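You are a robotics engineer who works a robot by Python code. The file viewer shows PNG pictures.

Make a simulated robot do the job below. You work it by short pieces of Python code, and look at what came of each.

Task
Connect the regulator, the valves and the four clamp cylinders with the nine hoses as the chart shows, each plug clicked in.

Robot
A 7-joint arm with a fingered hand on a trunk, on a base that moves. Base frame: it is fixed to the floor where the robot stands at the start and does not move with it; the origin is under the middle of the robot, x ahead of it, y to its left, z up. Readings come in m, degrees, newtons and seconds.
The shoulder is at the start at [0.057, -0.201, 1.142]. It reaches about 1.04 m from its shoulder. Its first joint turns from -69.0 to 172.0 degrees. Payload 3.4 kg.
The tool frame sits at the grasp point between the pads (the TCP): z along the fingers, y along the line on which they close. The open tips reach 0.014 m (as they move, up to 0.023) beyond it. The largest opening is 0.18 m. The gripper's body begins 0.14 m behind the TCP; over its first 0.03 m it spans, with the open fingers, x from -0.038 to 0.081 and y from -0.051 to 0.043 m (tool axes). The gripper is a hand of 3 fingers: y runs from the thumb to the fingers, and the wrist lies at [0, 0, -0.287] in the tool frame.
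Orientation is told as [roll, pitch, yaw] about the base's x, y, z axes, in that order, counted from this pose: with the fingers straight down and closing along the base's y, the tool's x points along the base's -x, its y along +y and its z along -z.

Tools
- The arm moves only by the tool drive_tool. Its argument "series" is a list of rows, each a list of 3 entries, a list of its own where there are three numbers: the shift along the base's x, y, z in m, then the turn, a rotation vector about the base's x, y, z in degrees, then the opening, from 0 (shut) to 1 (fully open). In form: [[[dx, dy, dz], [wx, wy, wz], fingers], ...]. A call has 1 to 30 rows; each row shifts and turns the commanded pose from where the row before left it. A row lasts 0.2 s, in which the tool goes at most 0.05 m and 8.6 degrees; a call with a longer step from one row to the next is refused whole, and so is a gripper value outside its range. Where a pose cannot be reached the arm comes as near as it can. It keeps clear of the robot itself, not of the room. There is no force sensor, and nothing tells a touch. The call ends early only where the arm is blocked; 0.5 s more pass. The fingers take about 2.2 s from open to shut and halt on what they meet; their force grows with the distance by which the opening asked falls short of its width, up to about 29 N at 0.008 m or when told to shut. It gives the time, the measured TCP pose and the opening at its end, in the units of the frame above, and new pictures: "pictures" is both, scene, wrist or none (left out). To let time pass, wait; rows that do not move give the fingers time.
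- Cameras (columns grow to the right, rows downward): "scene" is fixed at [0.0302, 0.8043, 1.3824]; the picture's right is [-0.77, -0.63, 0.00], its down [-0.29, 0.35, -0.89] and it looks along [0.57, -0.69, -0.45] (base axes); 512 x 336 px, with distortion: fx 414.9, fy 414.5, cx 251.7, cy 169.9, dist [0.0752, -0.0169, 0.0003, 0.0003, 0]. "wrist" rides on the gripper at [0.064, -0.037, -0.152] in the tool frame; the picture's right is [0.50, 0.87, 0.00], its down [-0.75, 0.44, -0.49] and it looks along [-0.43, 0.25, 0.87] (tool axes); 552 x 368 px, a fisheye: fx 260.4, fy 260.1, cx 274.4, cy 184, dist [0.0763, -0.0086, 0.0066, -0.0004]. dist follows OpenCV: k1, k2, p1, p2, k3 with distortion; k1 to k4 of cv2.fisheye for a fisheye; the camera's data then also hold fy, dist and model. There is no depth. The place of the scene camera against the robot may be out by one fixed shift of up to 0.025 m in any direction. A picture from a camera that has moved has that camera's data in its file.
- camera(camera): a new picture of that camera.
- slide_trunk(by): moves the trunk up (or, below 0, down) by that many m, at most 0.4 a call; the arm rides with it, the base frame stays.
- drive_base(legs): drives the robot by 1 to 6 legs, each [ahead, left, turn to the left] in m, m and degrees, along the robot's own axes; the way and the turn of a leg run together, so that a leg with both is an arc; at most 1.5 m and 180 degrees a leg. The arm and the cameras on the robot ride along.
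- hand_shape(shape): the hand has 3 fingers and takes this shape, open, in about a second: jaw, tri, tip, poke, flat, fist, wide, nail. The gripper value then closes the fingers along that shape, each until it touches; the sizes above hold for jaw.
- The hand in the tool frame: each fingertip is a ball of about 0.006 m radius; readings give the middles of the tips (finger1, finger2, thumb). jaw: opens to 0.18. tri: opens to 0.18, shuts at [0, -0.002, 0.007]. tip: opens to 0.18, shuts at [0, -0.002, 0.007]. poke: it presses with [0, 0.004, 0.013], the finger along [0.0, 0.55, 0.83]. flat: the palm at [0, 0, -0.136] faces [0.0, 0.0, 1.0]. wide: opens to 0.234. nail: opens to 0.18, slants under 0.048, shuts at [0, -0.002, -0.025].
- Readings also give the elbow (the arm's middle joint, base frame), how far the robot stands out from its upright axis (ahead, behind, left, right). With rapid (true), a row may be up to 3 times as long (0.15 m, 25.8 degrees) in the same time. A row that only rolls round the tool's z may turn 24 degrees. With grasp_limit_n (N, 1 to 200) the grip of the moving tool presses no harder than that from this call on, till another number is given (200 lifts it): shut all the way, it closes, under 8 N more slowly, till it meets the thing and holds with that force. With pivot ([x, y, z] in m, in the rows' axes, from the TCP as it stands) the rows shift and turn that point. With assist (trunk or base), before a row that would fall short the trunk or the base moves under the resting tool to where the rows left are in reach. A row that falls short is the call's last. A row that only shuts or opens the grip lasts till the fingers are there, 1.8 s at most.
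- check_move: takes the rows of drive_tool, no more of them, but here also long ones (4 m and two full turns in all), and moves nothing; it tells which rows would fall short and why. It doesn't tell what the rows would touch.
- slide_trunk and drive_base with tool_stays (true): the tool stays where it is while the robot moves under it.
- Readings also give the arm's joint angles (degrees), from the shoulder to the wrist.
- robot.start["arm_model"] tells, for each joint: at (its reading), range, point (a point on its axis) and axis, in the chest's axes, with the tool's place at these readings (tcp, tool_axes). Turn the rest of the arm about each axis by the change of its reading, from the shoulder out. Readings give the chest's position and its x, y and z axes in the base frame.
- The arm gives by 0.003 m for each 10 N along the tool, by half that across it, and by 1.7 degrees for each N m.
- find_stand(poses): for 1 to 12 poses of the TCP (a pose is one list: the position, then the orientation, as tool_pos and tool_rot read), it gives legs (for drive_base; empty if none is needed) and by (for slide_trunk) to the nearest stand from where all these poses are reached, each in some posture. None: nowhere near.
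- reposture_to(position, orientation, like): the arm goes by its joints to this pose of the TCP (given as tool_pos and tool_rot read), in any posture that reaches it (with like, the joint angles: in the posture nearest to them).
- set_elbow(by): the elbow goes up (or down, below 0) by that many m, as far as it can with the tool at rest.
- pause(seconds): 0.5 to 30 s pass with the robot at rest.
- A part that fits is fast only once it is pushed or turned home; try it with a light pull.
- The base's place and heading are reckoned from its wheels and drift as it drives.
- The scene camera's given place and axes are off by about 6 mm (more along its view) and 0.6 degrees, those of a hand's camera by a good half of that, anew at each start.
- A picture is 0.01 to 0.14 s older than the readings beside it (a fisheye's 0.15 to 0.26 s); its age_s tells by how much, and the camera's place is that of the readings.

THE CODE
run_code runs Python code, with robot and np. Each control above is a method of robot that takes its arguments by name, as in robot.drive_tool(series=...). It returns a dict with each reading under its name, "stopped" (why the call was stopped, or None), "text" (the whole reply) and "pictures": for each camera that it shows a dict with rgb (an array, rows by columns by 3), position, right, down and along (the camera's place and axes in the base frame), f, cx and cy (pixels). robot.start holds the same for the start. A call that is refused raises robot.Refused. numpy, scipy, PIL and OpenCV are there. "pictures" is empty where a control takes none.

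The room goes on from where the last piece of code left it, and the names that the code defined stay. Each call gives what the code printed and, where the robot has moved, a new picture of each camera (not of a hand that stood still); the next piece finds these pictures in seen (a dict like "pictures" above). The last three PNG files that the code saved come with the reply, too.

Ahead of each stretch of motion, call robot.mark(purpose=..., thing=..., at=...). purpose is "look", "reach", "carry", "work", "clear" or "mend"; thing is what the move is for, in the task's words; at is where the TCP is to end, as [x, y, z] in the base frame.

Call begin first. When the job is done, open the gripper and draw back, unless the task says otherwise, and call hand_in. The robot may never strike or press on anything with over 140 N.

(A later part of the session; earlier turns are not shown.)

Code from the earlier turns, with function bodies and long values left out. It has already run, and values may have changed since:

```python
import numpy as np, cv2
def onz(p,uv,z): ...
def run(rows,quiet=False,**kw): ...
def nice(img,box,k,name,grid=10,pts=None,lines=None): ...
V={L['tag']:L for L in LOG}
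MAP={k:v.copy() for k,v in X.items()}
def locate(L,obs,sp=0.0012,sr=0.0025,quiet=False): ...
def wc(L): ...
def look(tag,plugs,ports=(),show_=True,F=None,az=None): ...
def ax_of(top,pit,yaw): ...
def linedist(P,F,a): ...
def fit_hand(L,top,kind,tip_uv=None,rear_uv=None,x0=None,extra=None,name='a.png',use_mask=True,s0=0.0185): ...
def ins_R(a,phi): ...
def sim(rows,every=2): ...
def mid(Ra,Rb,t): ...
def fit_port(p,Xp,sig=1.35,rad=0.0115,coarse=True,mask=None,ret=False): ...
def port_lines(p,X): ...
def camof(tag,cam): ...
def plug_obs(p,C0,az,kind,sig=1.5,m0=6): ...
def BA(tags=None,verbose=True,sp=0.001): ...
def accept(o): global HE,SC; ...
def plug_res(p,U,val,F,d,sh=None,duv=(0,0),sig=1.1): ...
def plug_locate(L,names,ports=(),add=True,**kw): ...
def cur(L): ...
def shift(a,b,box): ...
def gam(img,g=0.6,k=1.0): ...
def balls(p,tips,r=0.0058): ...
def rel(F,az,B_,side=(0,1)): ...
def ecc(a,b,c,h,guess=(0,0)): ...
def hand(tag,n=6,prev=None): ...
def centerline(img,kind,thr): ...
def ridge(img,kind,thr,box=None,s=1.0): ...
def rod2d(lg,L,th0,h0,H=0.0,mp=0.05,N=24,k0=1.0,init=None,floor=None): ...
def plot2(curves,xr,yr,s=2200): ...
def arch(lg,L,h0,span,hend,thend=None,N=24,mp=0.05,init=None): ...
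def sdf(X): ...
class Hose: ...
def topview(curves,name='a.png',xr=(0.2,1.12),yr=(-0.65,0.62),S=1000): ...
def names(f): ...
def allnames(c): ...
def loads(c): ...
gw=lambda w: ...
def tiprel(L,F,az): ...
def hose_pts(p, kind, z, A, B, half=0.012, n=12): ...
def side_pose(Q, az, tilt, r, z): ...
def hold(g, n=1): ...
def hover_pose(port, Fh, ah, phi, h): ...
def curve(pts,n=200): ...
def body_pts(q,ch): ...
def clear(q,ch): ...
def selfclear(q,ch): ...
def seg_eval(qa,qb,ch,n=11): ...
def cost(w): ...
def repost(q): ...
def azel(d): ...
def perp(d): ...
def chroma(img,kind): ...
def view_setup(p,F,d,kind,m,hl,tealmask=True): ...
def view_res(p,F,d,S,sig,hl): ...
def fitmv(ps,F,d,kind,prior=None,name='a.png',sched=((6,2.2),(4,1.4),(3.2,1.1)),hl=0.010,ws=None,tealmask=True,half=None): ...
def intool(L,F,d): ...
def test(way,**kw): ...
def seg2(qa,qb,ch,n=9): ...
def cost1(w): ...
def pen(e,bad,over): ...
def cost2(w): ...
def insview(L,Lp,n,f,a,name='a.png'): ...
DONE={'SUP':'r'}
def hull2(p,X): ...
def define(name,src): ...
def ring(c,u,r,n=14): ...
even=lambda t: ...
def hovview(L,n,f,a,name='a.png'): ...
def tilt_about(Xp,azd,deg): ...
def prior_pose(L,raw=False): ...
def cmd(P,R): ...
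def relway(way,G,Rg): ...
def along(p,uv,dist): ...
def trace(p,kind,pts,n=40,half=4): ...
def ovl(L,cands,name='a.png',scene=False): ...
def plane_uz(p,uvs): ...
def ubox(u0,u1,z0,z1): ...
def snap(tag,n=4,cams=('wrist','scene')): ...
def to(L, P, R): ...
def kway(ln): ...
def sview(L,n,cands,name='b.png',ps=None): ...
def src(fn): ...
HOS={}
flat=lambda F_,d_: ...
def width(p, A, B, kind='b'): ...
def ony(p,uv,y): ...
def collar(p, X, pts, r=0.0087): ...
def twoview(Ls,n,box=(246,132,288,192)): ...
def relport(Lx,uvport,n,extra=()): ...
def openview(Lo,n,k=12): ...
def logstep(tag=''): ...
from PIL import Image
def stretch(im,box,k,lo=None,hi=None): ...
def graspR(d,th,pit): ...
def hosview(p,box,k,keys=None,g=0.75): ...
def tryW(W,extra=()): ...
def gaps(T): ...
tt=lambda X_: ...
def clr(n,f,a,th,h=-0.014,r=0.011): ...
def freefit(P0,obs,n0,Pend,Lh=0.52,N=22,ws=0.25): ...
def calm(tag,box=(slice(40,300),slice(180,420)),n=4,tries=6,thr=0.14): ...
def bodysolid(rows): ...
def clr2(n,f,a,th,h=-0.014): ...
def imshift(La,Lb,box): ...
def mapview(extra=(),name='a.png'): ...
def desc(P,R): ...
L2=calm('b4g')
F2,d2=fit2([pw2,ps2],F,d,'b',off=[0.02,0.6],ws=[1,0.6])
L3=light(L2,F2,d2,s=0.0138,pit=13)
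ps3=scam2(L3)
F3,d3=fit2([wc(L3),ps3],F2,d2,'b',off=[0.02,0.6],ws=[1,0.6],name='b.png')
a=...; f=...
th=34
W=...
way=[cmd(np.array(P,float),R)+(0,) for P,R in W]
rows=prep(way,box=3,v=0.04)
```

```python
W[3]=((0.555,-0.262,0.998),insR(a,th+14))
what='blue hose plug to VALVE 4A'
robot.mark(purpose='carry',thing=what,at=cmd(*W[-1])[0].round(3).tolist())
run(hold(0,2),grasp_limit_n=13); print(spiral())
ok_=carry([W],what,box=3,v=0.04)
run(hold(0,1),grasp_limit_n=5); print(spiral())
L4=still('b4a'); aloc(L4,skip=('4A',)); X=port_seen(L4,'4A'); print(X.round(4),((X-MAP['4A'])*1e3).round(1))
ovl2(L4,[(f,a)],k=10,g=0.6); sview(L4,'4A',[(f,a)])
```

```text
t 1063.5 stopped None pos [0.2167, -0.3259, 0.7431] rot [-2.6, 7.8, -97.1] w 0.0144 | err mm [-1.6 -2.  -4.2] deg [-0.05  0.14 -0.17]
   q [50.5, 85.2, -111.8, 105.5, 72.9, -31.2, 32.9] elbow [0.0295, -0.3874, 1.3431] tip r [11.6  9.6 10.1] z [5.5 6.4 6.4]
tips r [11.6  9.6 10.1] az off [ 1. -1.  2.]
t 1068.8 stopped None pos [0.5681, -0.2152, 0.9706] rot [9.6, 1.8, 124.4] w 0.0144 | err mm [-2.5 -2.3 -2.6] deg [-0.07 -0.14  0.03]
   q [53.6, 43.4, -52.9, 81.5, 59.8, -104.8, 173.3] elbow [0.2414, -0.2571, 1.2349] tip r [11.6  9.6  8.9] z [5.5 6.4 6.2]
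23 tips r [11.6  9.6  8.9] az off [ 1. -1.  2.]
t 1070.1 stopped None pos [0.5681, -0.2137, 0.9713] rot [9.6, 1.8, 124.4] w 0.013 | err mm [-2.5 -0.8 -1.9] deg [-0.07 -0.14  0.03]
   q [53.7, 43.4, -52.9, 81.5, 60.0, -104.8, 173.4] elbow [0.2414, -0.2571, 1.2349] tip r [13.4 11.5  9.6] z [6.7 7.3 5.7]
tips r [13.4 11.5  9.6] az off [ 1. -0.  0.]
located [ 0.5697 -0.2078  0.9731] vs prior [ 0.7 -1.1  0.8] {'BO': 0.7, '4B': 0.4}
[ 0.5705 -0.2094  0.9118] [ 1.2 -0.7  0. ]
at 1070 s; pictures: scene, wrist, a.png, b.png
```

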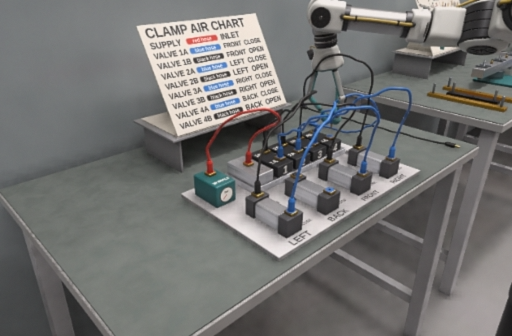

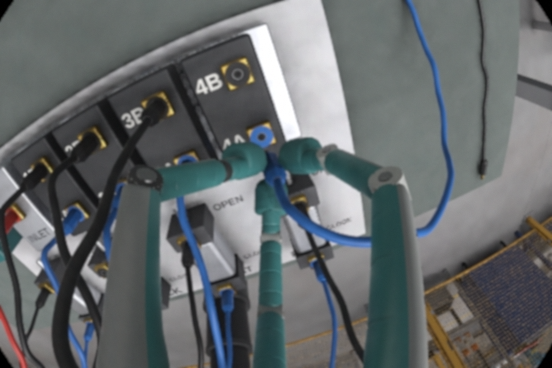

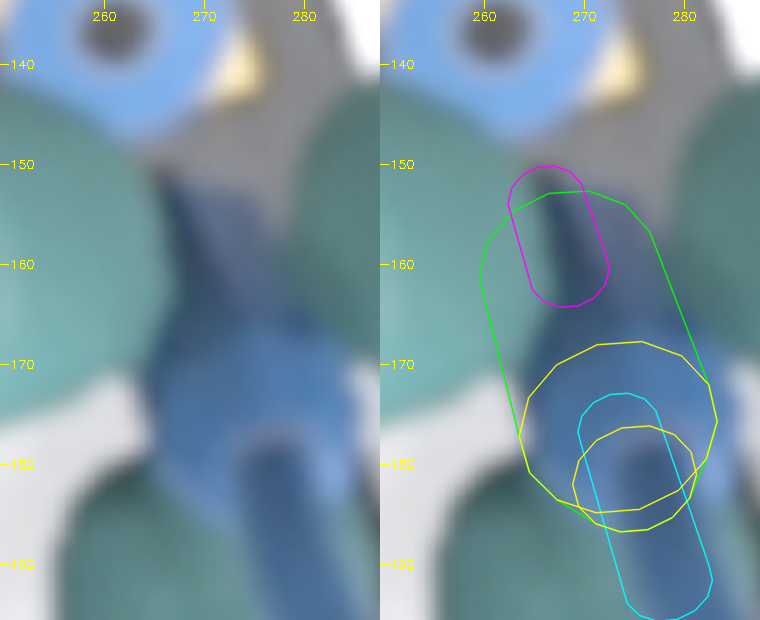

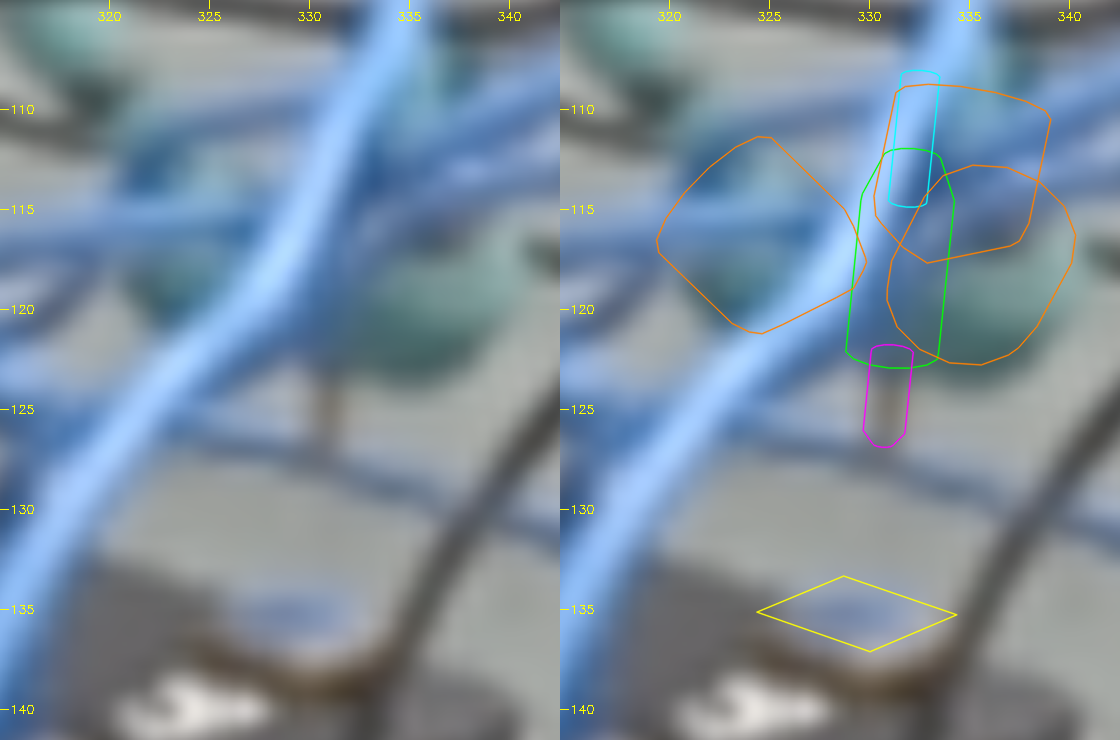

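```python
p=wc(L4); box=(254,140,294,196)
im=p['rgb'].astype(float); bl=np.clip((im[...,2]-im[...,1])*4+80,0,255).astype(np.uint8)
Image.fromarray(np.hstack([nice(gam(p['rgb'],0.55,1.5),box,16,None,5),nice(np.dstack([bl]*3),box,16,None,5)])).save('a.png')
```

```text
at 1070 s; pictures: a.png
```

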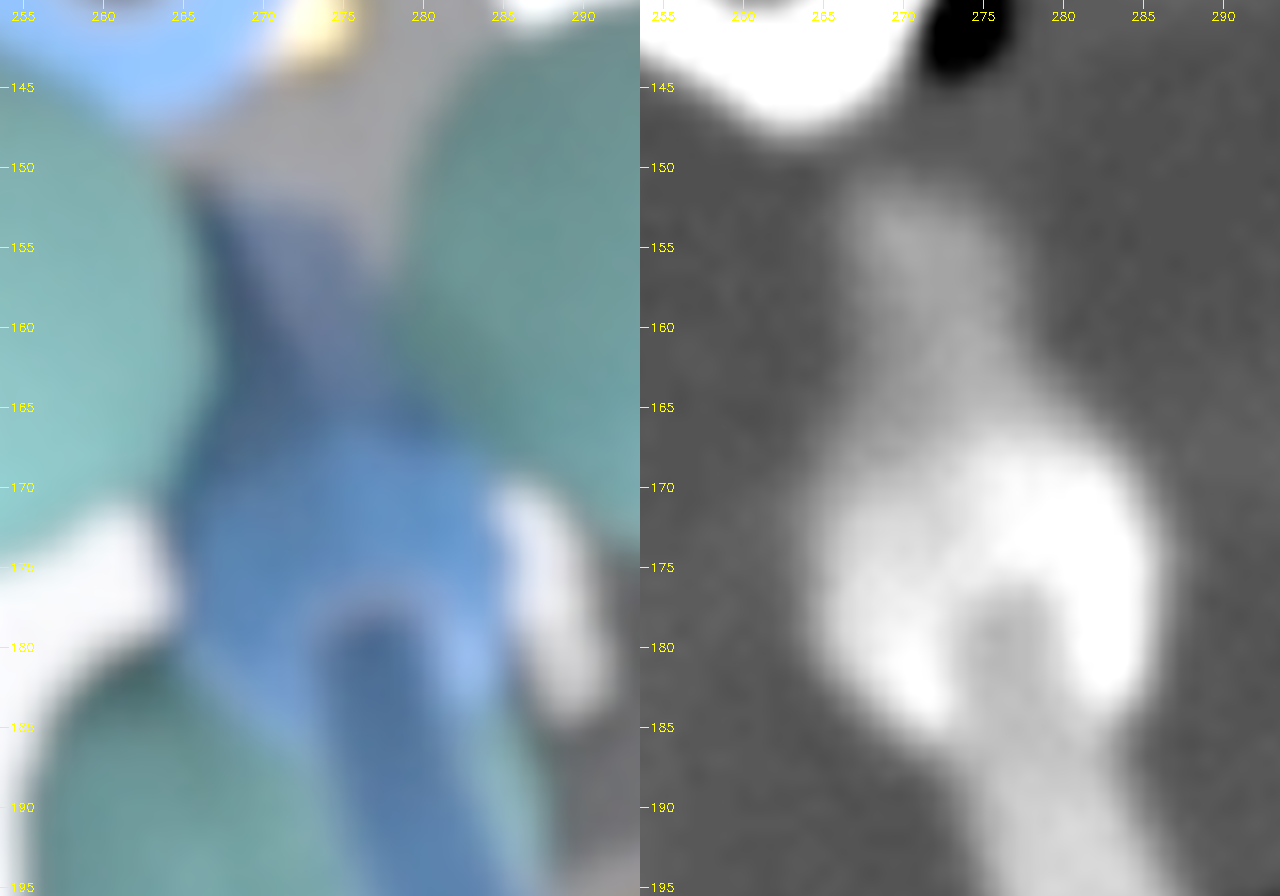

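```python
f,a=edgefit(L4,[(263.6,172),(264.6,178),(268,183),(285.3,174),(285.3,179),(284,169.5),(270,151.7),(274,152.8),(276.5,156)],end=(277,181),stip=(330.7,127),x0=(14,10,0),ssig=0.9)
L5=above(L4,'4A',f,a,X,'blue hose plug into VALVE 4A')
```

```text
s 13.1 pitch 11.0 yaw -2.2 off [-0.3 -0.5] f [ 0.1 -1.1 19.6] res [-0.6 -0.8 -0.3  0.1 -0.3  0.2  1.4  0.9  0.5  1.6  0.7  0.8  0.4 -0.9  0.6  0.4 -0.1 -0.6]
t 1071.4 stopped None pos [0.5697, -0.2139, 0.9496] rot [11.1, 2.1, 124.4] w 0.0146 | err mm [-3.3 -1.6 -1.7] deg [ 0.08  0.07 -0.02]
   q [53.4, 41.6, -54.3, 78.1, 58.2, -103.5, 172.4] elbow [0.2462, -0.2452, 1.2262] tip r [13.3 11.5  9.6] z [6.8 7.3 5.7]
tips r [13.3 11.5  9.6] az off [-1. -0.  0.]
located [ 0.5725 -0.209   0.952 ] vs prior [ 1.3 -0.6  1.9] {'BO': 0.8, '4B': 0.5}
above: tip rel port [ 0.2 -1.8  6.7] lean 0.3
at 1071 s; pictures: scene, wrist, a.png, b.png
```

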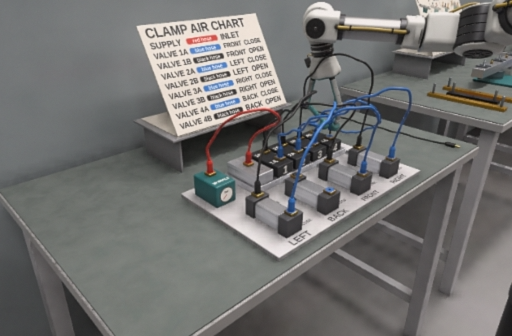

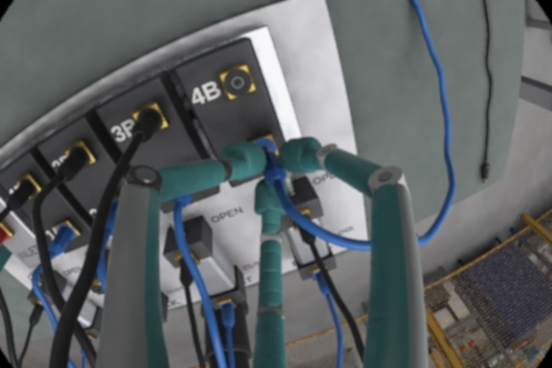

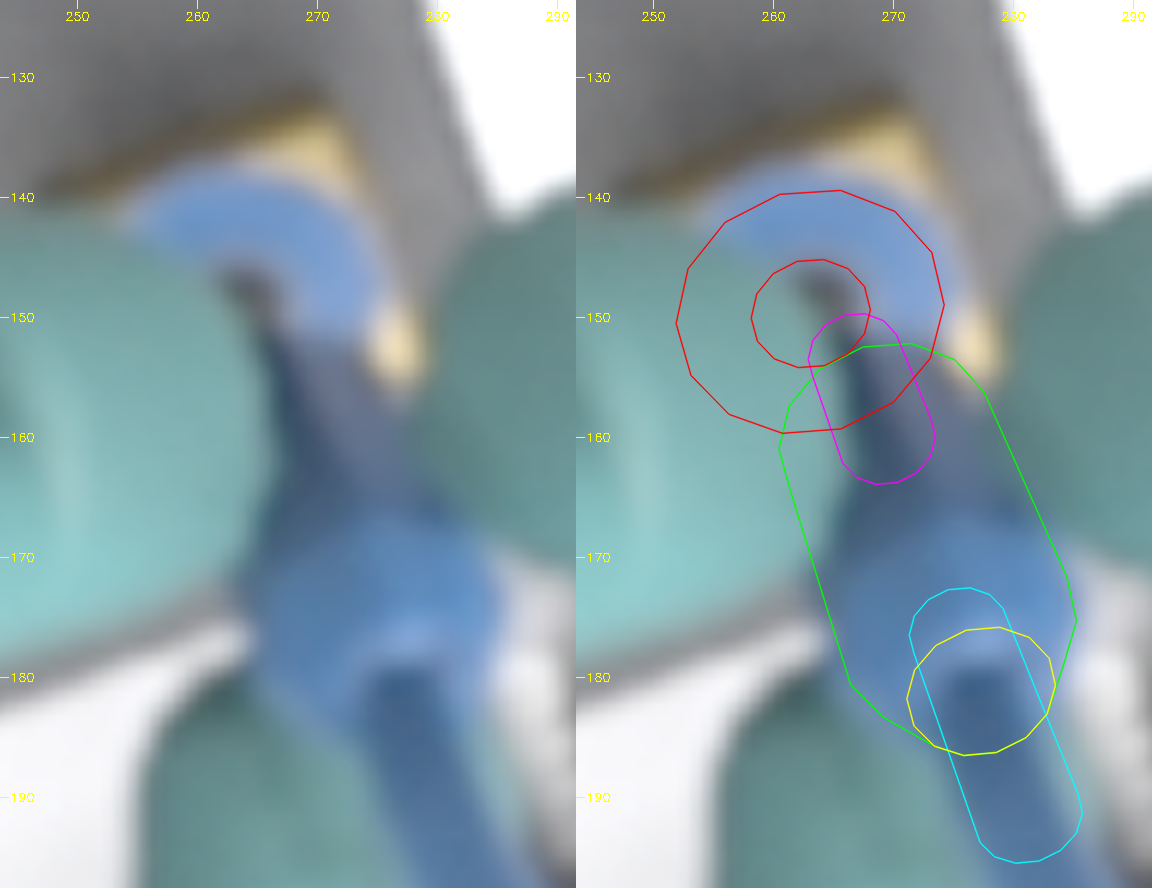

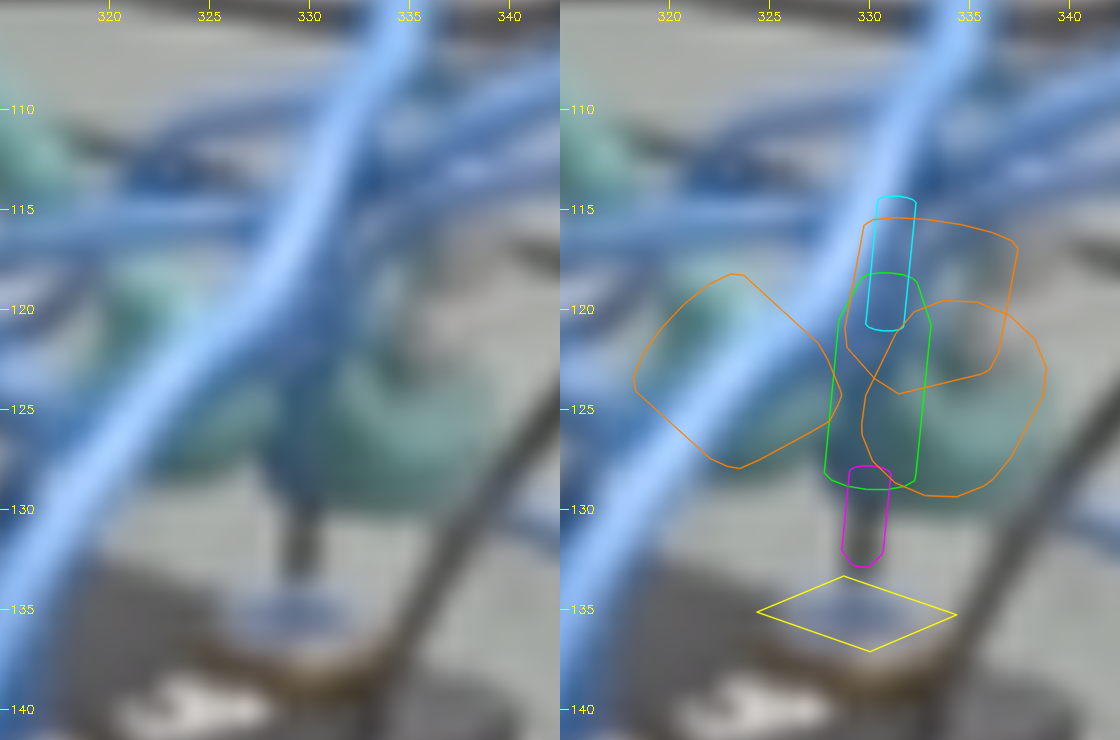

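```python
INS['X']=onz(wc(L5),(263.3,149.3),MAP['4A'][2])[0]; print(((INS['X']-X)*1e3).round(1))
L6=land(f,a)
```

```text
[ 0.2 -0.3  0. ]
t 1072.8 stopped None pos [0.5707, -0.2122, 0.94] rot [11.2, 2.2, 124.4] w 0.0152 | err mm [-2.3 -1.4  2.9] deg [-0.05  0.1  -0.02]
   q [52.8, 40.9, -54.6, 77.1, 57.5, -102.5, 172.2] elbow [0.2462, -0.2446, 1.224] tip r [13.3 11.7  9.6] z [6.8 6.1 5.7]
tips r [13.3 11.7  9.6] az off [-1. -1.  0.] | err change [1.  0.2 4.6]
located [ 0.5729 -0.2061  0.9408] vs prior [ 0.6  0.4 -0.1] {'4B': 0.1}
tip rel port [ 0.5  1.2 -4.5]
at 1073 s; pictures: scene, wrist, a.png, b.png
```

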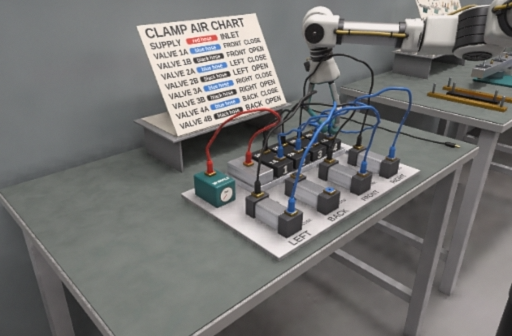

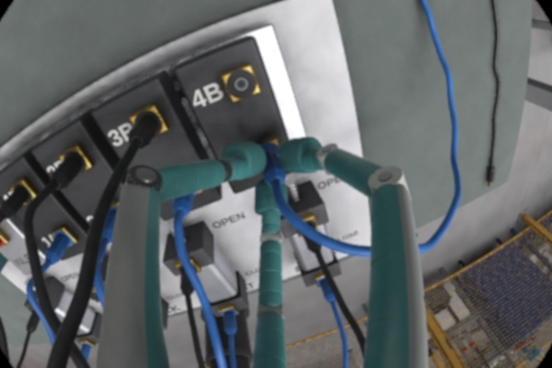

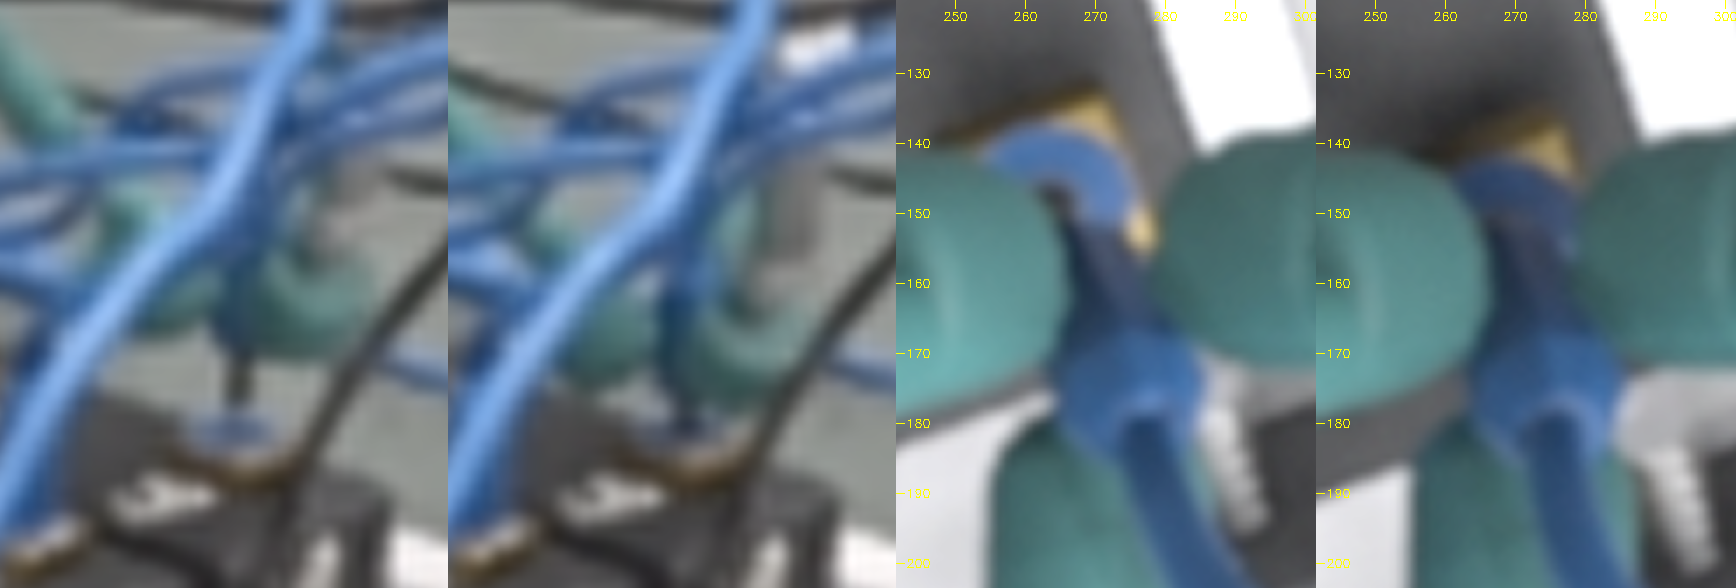

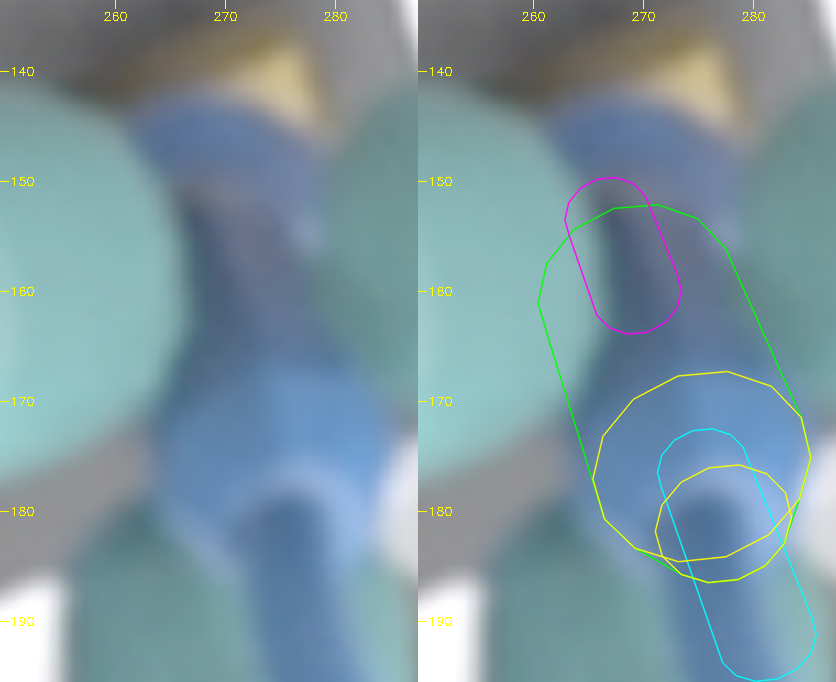

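```python
press4(extra=0.009,pull=0.0028)
```

```text
t 1074.7 stopped None pos [0.5707, -0.2124, 0.928] rot [11.0, 2.4, 124.3] w 0.0145 | err mm [-2.3 -1.6  6.4] deg [-0.11 -0.18 -0.11]
   q [52.2, 40.2, -54.8, 75.5, 56.7, -101.1, 171.7] elbow [0.2498, -0.2364, 1.2202] tip r [12.2 10.2  7.6] z [6.1 6.1 4.6]
t 1075.8 stopped None pos [0.5705, -0.2119, 0.93] rot [10.9, 2.1, 124.4] w 0.013 | err mm [-2.5 -1.1 -2.5] deg [ 0.2  -0.09 -0.01]
   q [51.9, 40.7, -54.3, 77.0, 57.0, -101.9, 172.2] elbow [0.243, -0.242, 1.221] tip r [12.7 10.2 10.2] z [7.1 6.1 5.7]
tips r [12.2 10.2  7.6] az off [6. 4. 0.] | pressed by [1.  0.  8.1] tip [  0.7   1.7 -16.4]
tips r [12.7 10.2 10.2] az off [-2.  4.  1.] | pulled by [ 0.8  0.5 -0.8] hand rose 2.0 of 10.9 tip [ -0.5   1.6 -14.1]
at 1076 s; pictures: scene, wrist, a.png, b.png
```

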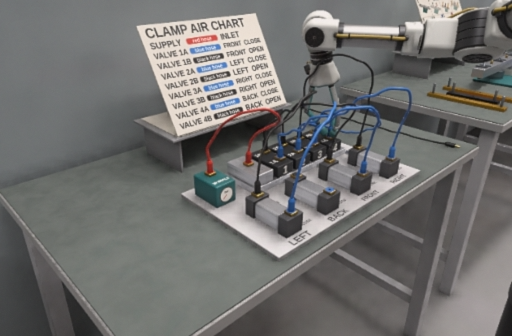

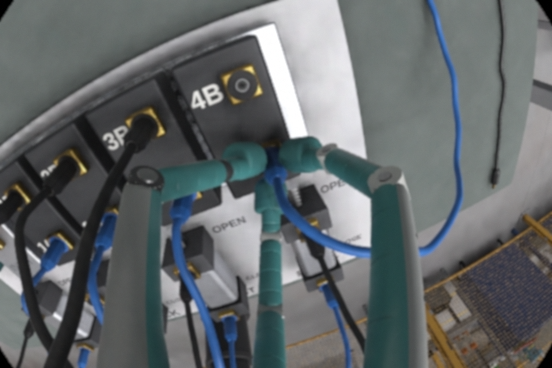

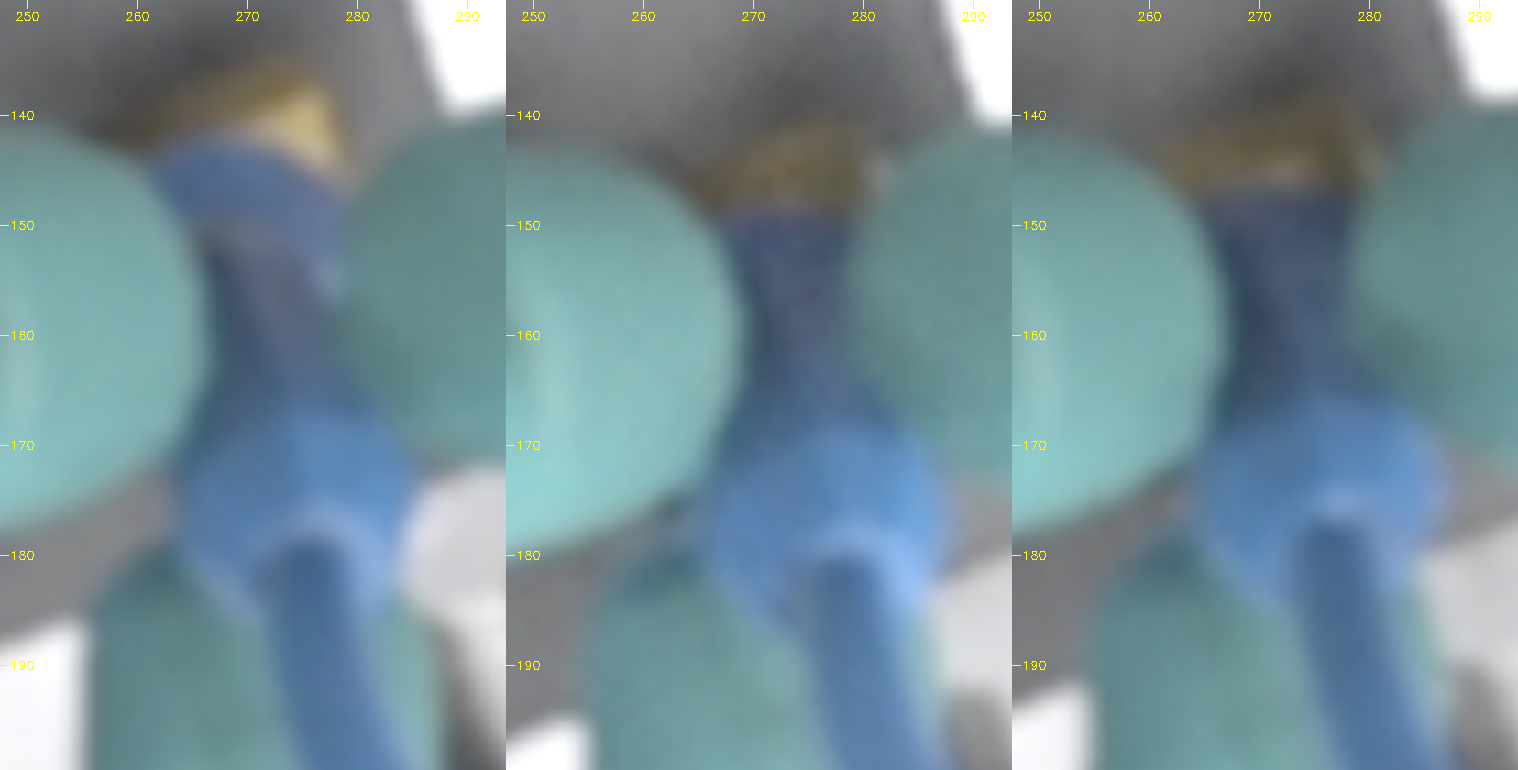

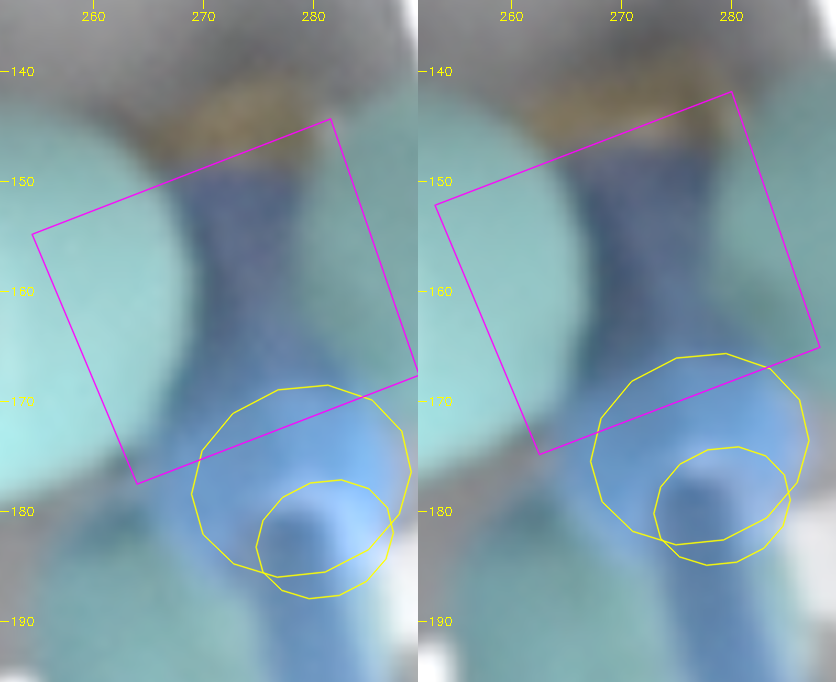

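```python
La=INS['LL']; pullmore(3.0); Lb=INS['LL']; aloc(Lb,skip=('4A',)); seatview([La,Lb],'4A',INS['X'],name='b.png')
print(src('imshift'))
```

```text
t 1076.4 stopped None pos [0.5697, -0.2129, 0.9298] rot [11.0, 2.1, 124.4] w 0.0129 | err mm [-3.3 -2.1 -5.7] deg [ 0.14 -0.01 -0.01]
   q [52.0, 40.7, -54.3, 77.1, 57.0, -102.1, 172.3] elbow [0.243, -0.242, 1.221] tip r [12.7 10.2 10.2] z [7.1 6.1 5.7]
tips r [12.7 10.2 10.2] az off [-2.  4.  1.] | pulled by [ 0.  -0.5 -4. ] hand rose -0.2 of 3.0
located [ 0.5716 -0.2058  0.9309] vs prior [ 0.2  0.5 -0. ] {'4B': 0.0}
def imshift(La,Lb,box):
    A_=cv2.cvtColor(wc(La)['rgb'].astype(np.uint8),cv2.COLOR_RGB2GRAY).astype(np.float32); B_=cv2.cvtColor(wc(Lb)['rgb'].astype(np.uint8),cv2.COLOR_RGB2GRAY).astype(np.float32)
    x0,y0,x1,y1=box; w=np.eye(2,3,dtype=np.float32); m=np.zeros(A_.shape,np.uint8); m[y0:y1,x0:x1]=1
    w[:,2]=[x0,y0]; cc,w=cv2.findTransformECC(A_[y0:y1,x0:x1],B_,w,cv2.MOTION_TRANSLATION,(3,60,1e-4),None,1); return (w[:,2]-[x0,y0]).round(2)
at 1077 s; pictures: scene, wrist, a.png, b.png
```

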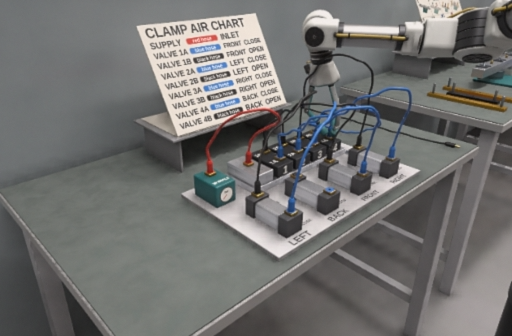

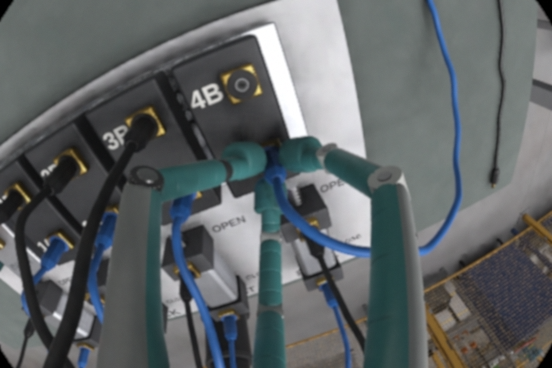

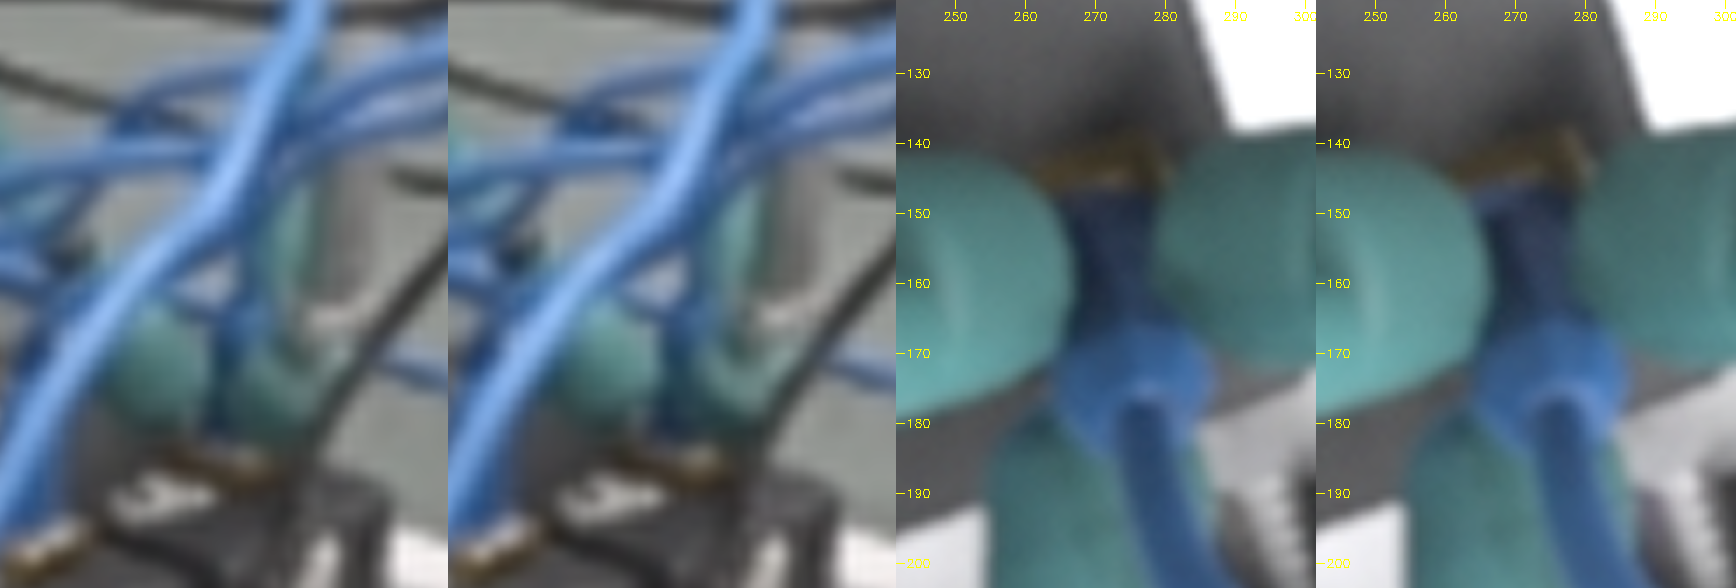

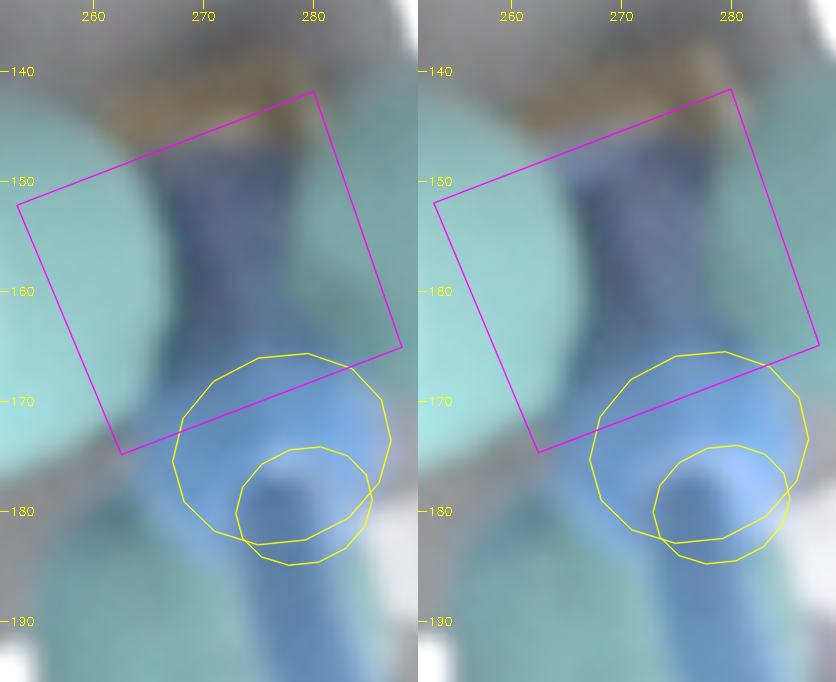

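```python
r_=letgo('b'); print(DONE.keys()); print(list(V.keys())[-4:])
```

```text
t 1078.1 stopped None pos [0.569, -0.2119, 0.9304] rot [11.0, 2.1, 124.4] w 0.0325 | err mm [-4.  -1.1 -1.1] deg [ 0.14 -0.01 -0.01]
   q [51.9, 40.7, -54.3, 76.9, 56.9, -101.9, 172.0] elbow [0.243, -0.242, 1.221] tip r [21.9 22.3 22.5] z [8.  7.3 7.1]
dict_keys(['SUP', 'INL', '1A', 'FC', '1B', 'FO', '2A', 'LC', '2B', 'LO', '3A', 'RC', '3B', 'RO', '4A'])
['lift4', 'far4', 'b4h', 'b4g']
at 1078 s; pictures: scene, wrist
```

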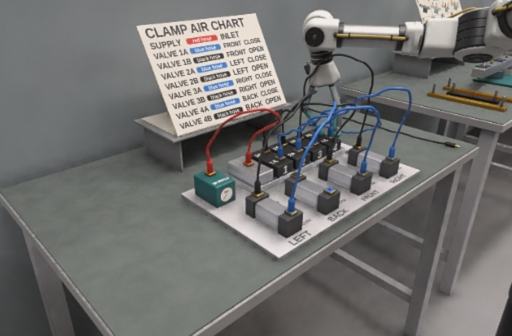

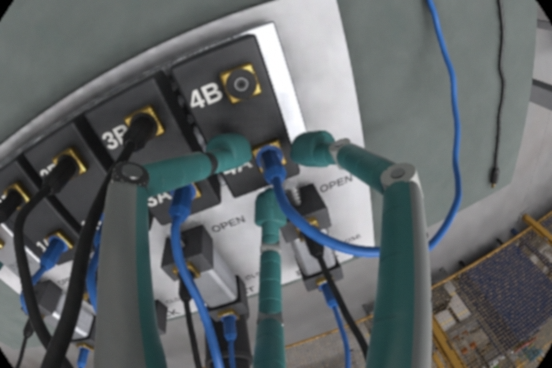

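```python
L7=still('b4free'); aloc(L7,skip=('4A',)); seatview([L7],'4A',INS['X'],name='b.png')
pw=wc(L7); ps=scam2(L7)
Image.fromarray(np.hstack([nice(gam(pw['rgb'],0.8,1.1),(250,0,530,290),3,None,20),nice(gam(ps['rgb'],0.8,1.15),(270,70,470,180),5,None,10)[:870] if False else cv2.copyMakeBorder(nice(gam(ps['rgb'],0.8,1.15),(270,70,470,180),5,None,10),0,320,0,0,cv2.BORDER_CONSTANT)])).save('a.png')
```

```text
located [ 0.571  -0.206   0.9309] vs prior [ 1.3  0.3 -0.2] {'4B': 0.1}
cap shift [-0.3  -0.21] rms 0.29
at 1078 s; pictures: b.png, a.png
```

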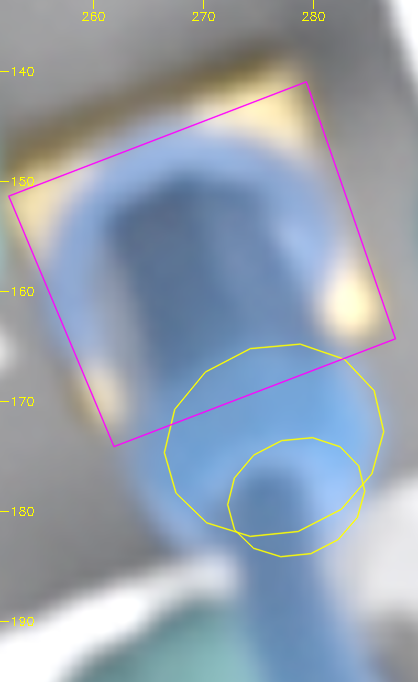

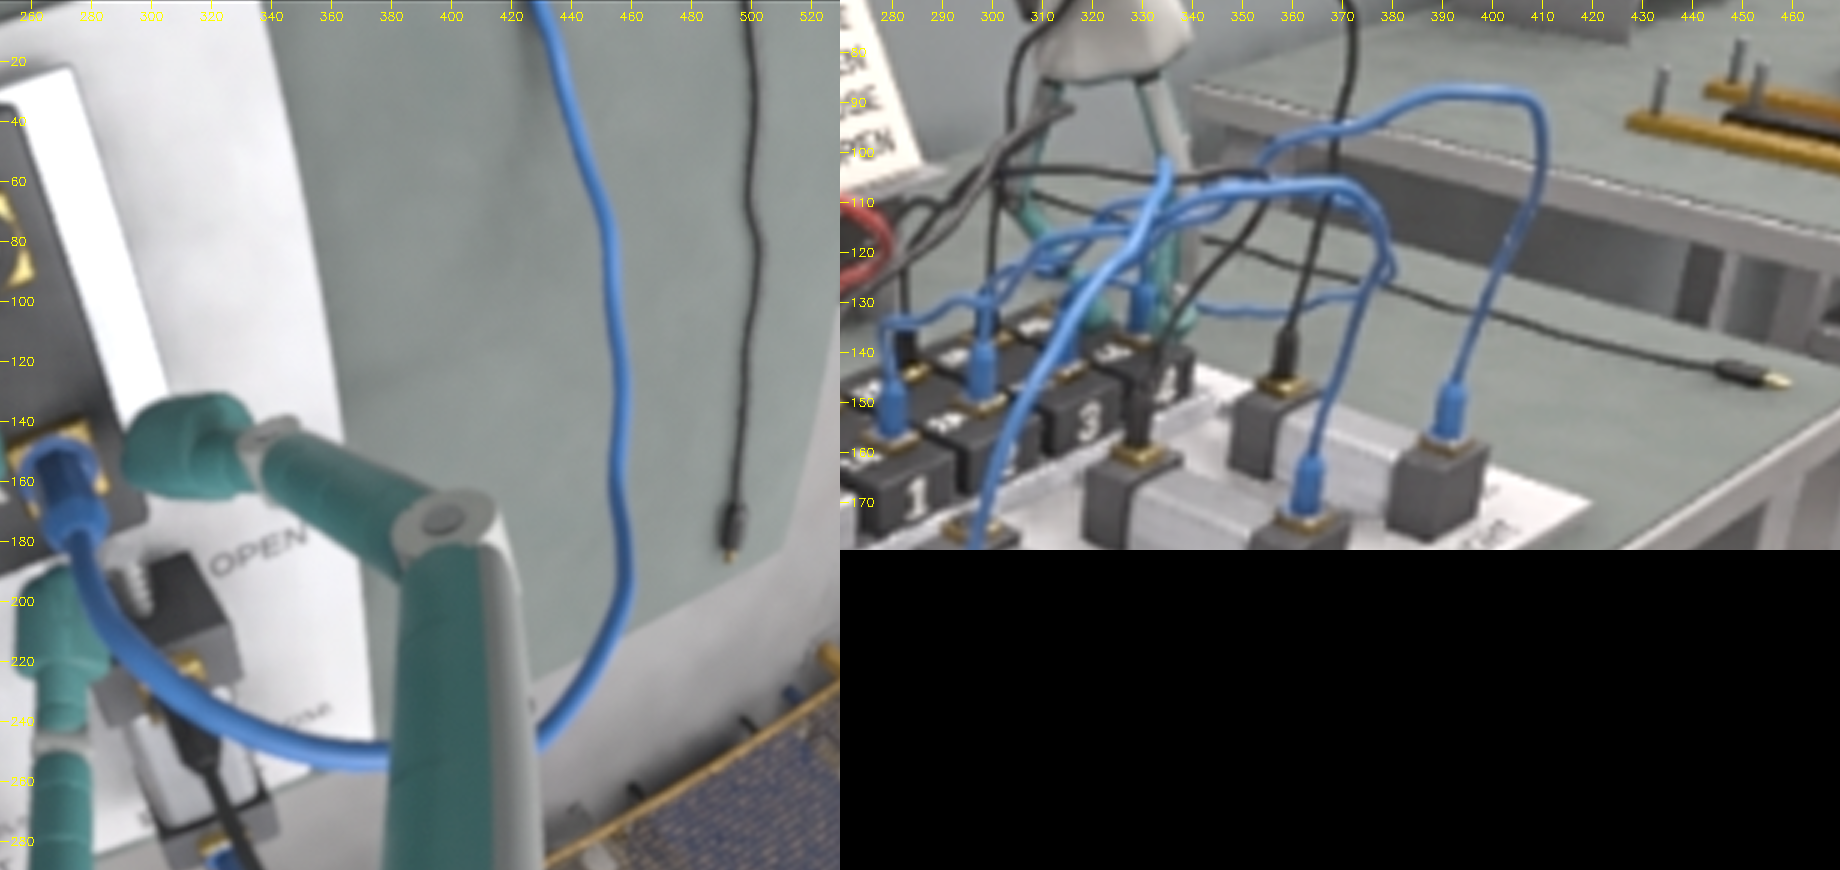

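```python
Ew=[(277,183),(283,205),(297,222),(320,240),(345,249),(372,252),(432,244),(448,224),(457,200),(456,160),(457,130),(453,100),(451,72),(441,42),(430,3)]
Es=[(378,116),(380,123),(371,129),(360,131.5),(345,131.5)]
print([onz(ps,uv,0.852)[0].round(3) for uv in ((307,122.5),(314,124))],onz(pw,(430,3),0.849)[0].round(3))
Image.fromarray(nice(gam(ps['rgb'],0.8,1.15),(290,100,390,145),16,None,5)).save('a.png')
print(match3(pw,Ew[5:],ps,[(365,107),(372,109),(378,116),(380,123),(371,129),(360,131.5),(345,131.5),(330,128.5),(315,124)]).round(3))
```

```text
[array([ 0.757, -0.392,  0.852]), array([ 0.73 , -0.395,  0.852])] [ 0.612 -0.418  0.849]
[[ 0.461 -0.25   0.947  0.042]
 [ 0.473 -0.292  0.976  0.014]
 [ 0.502 -0.3    0.985  0.025]
 [ 0.486 -0.329  0.96   0.01 ]
 [ 0.486 -0.362  0.922  0.051]
 [ 0.503 -0.38   0.905  0.086]
 [ 0.523 -0.396  0.885  0.058]
 [ 0.544 -0.41   0.871  0.037]
 [ 0.573 -0.415  0.857  0.099]
 [ 0.612 -0.421  0.846  0.087]]
at 1078 s; pictures: a.png
```

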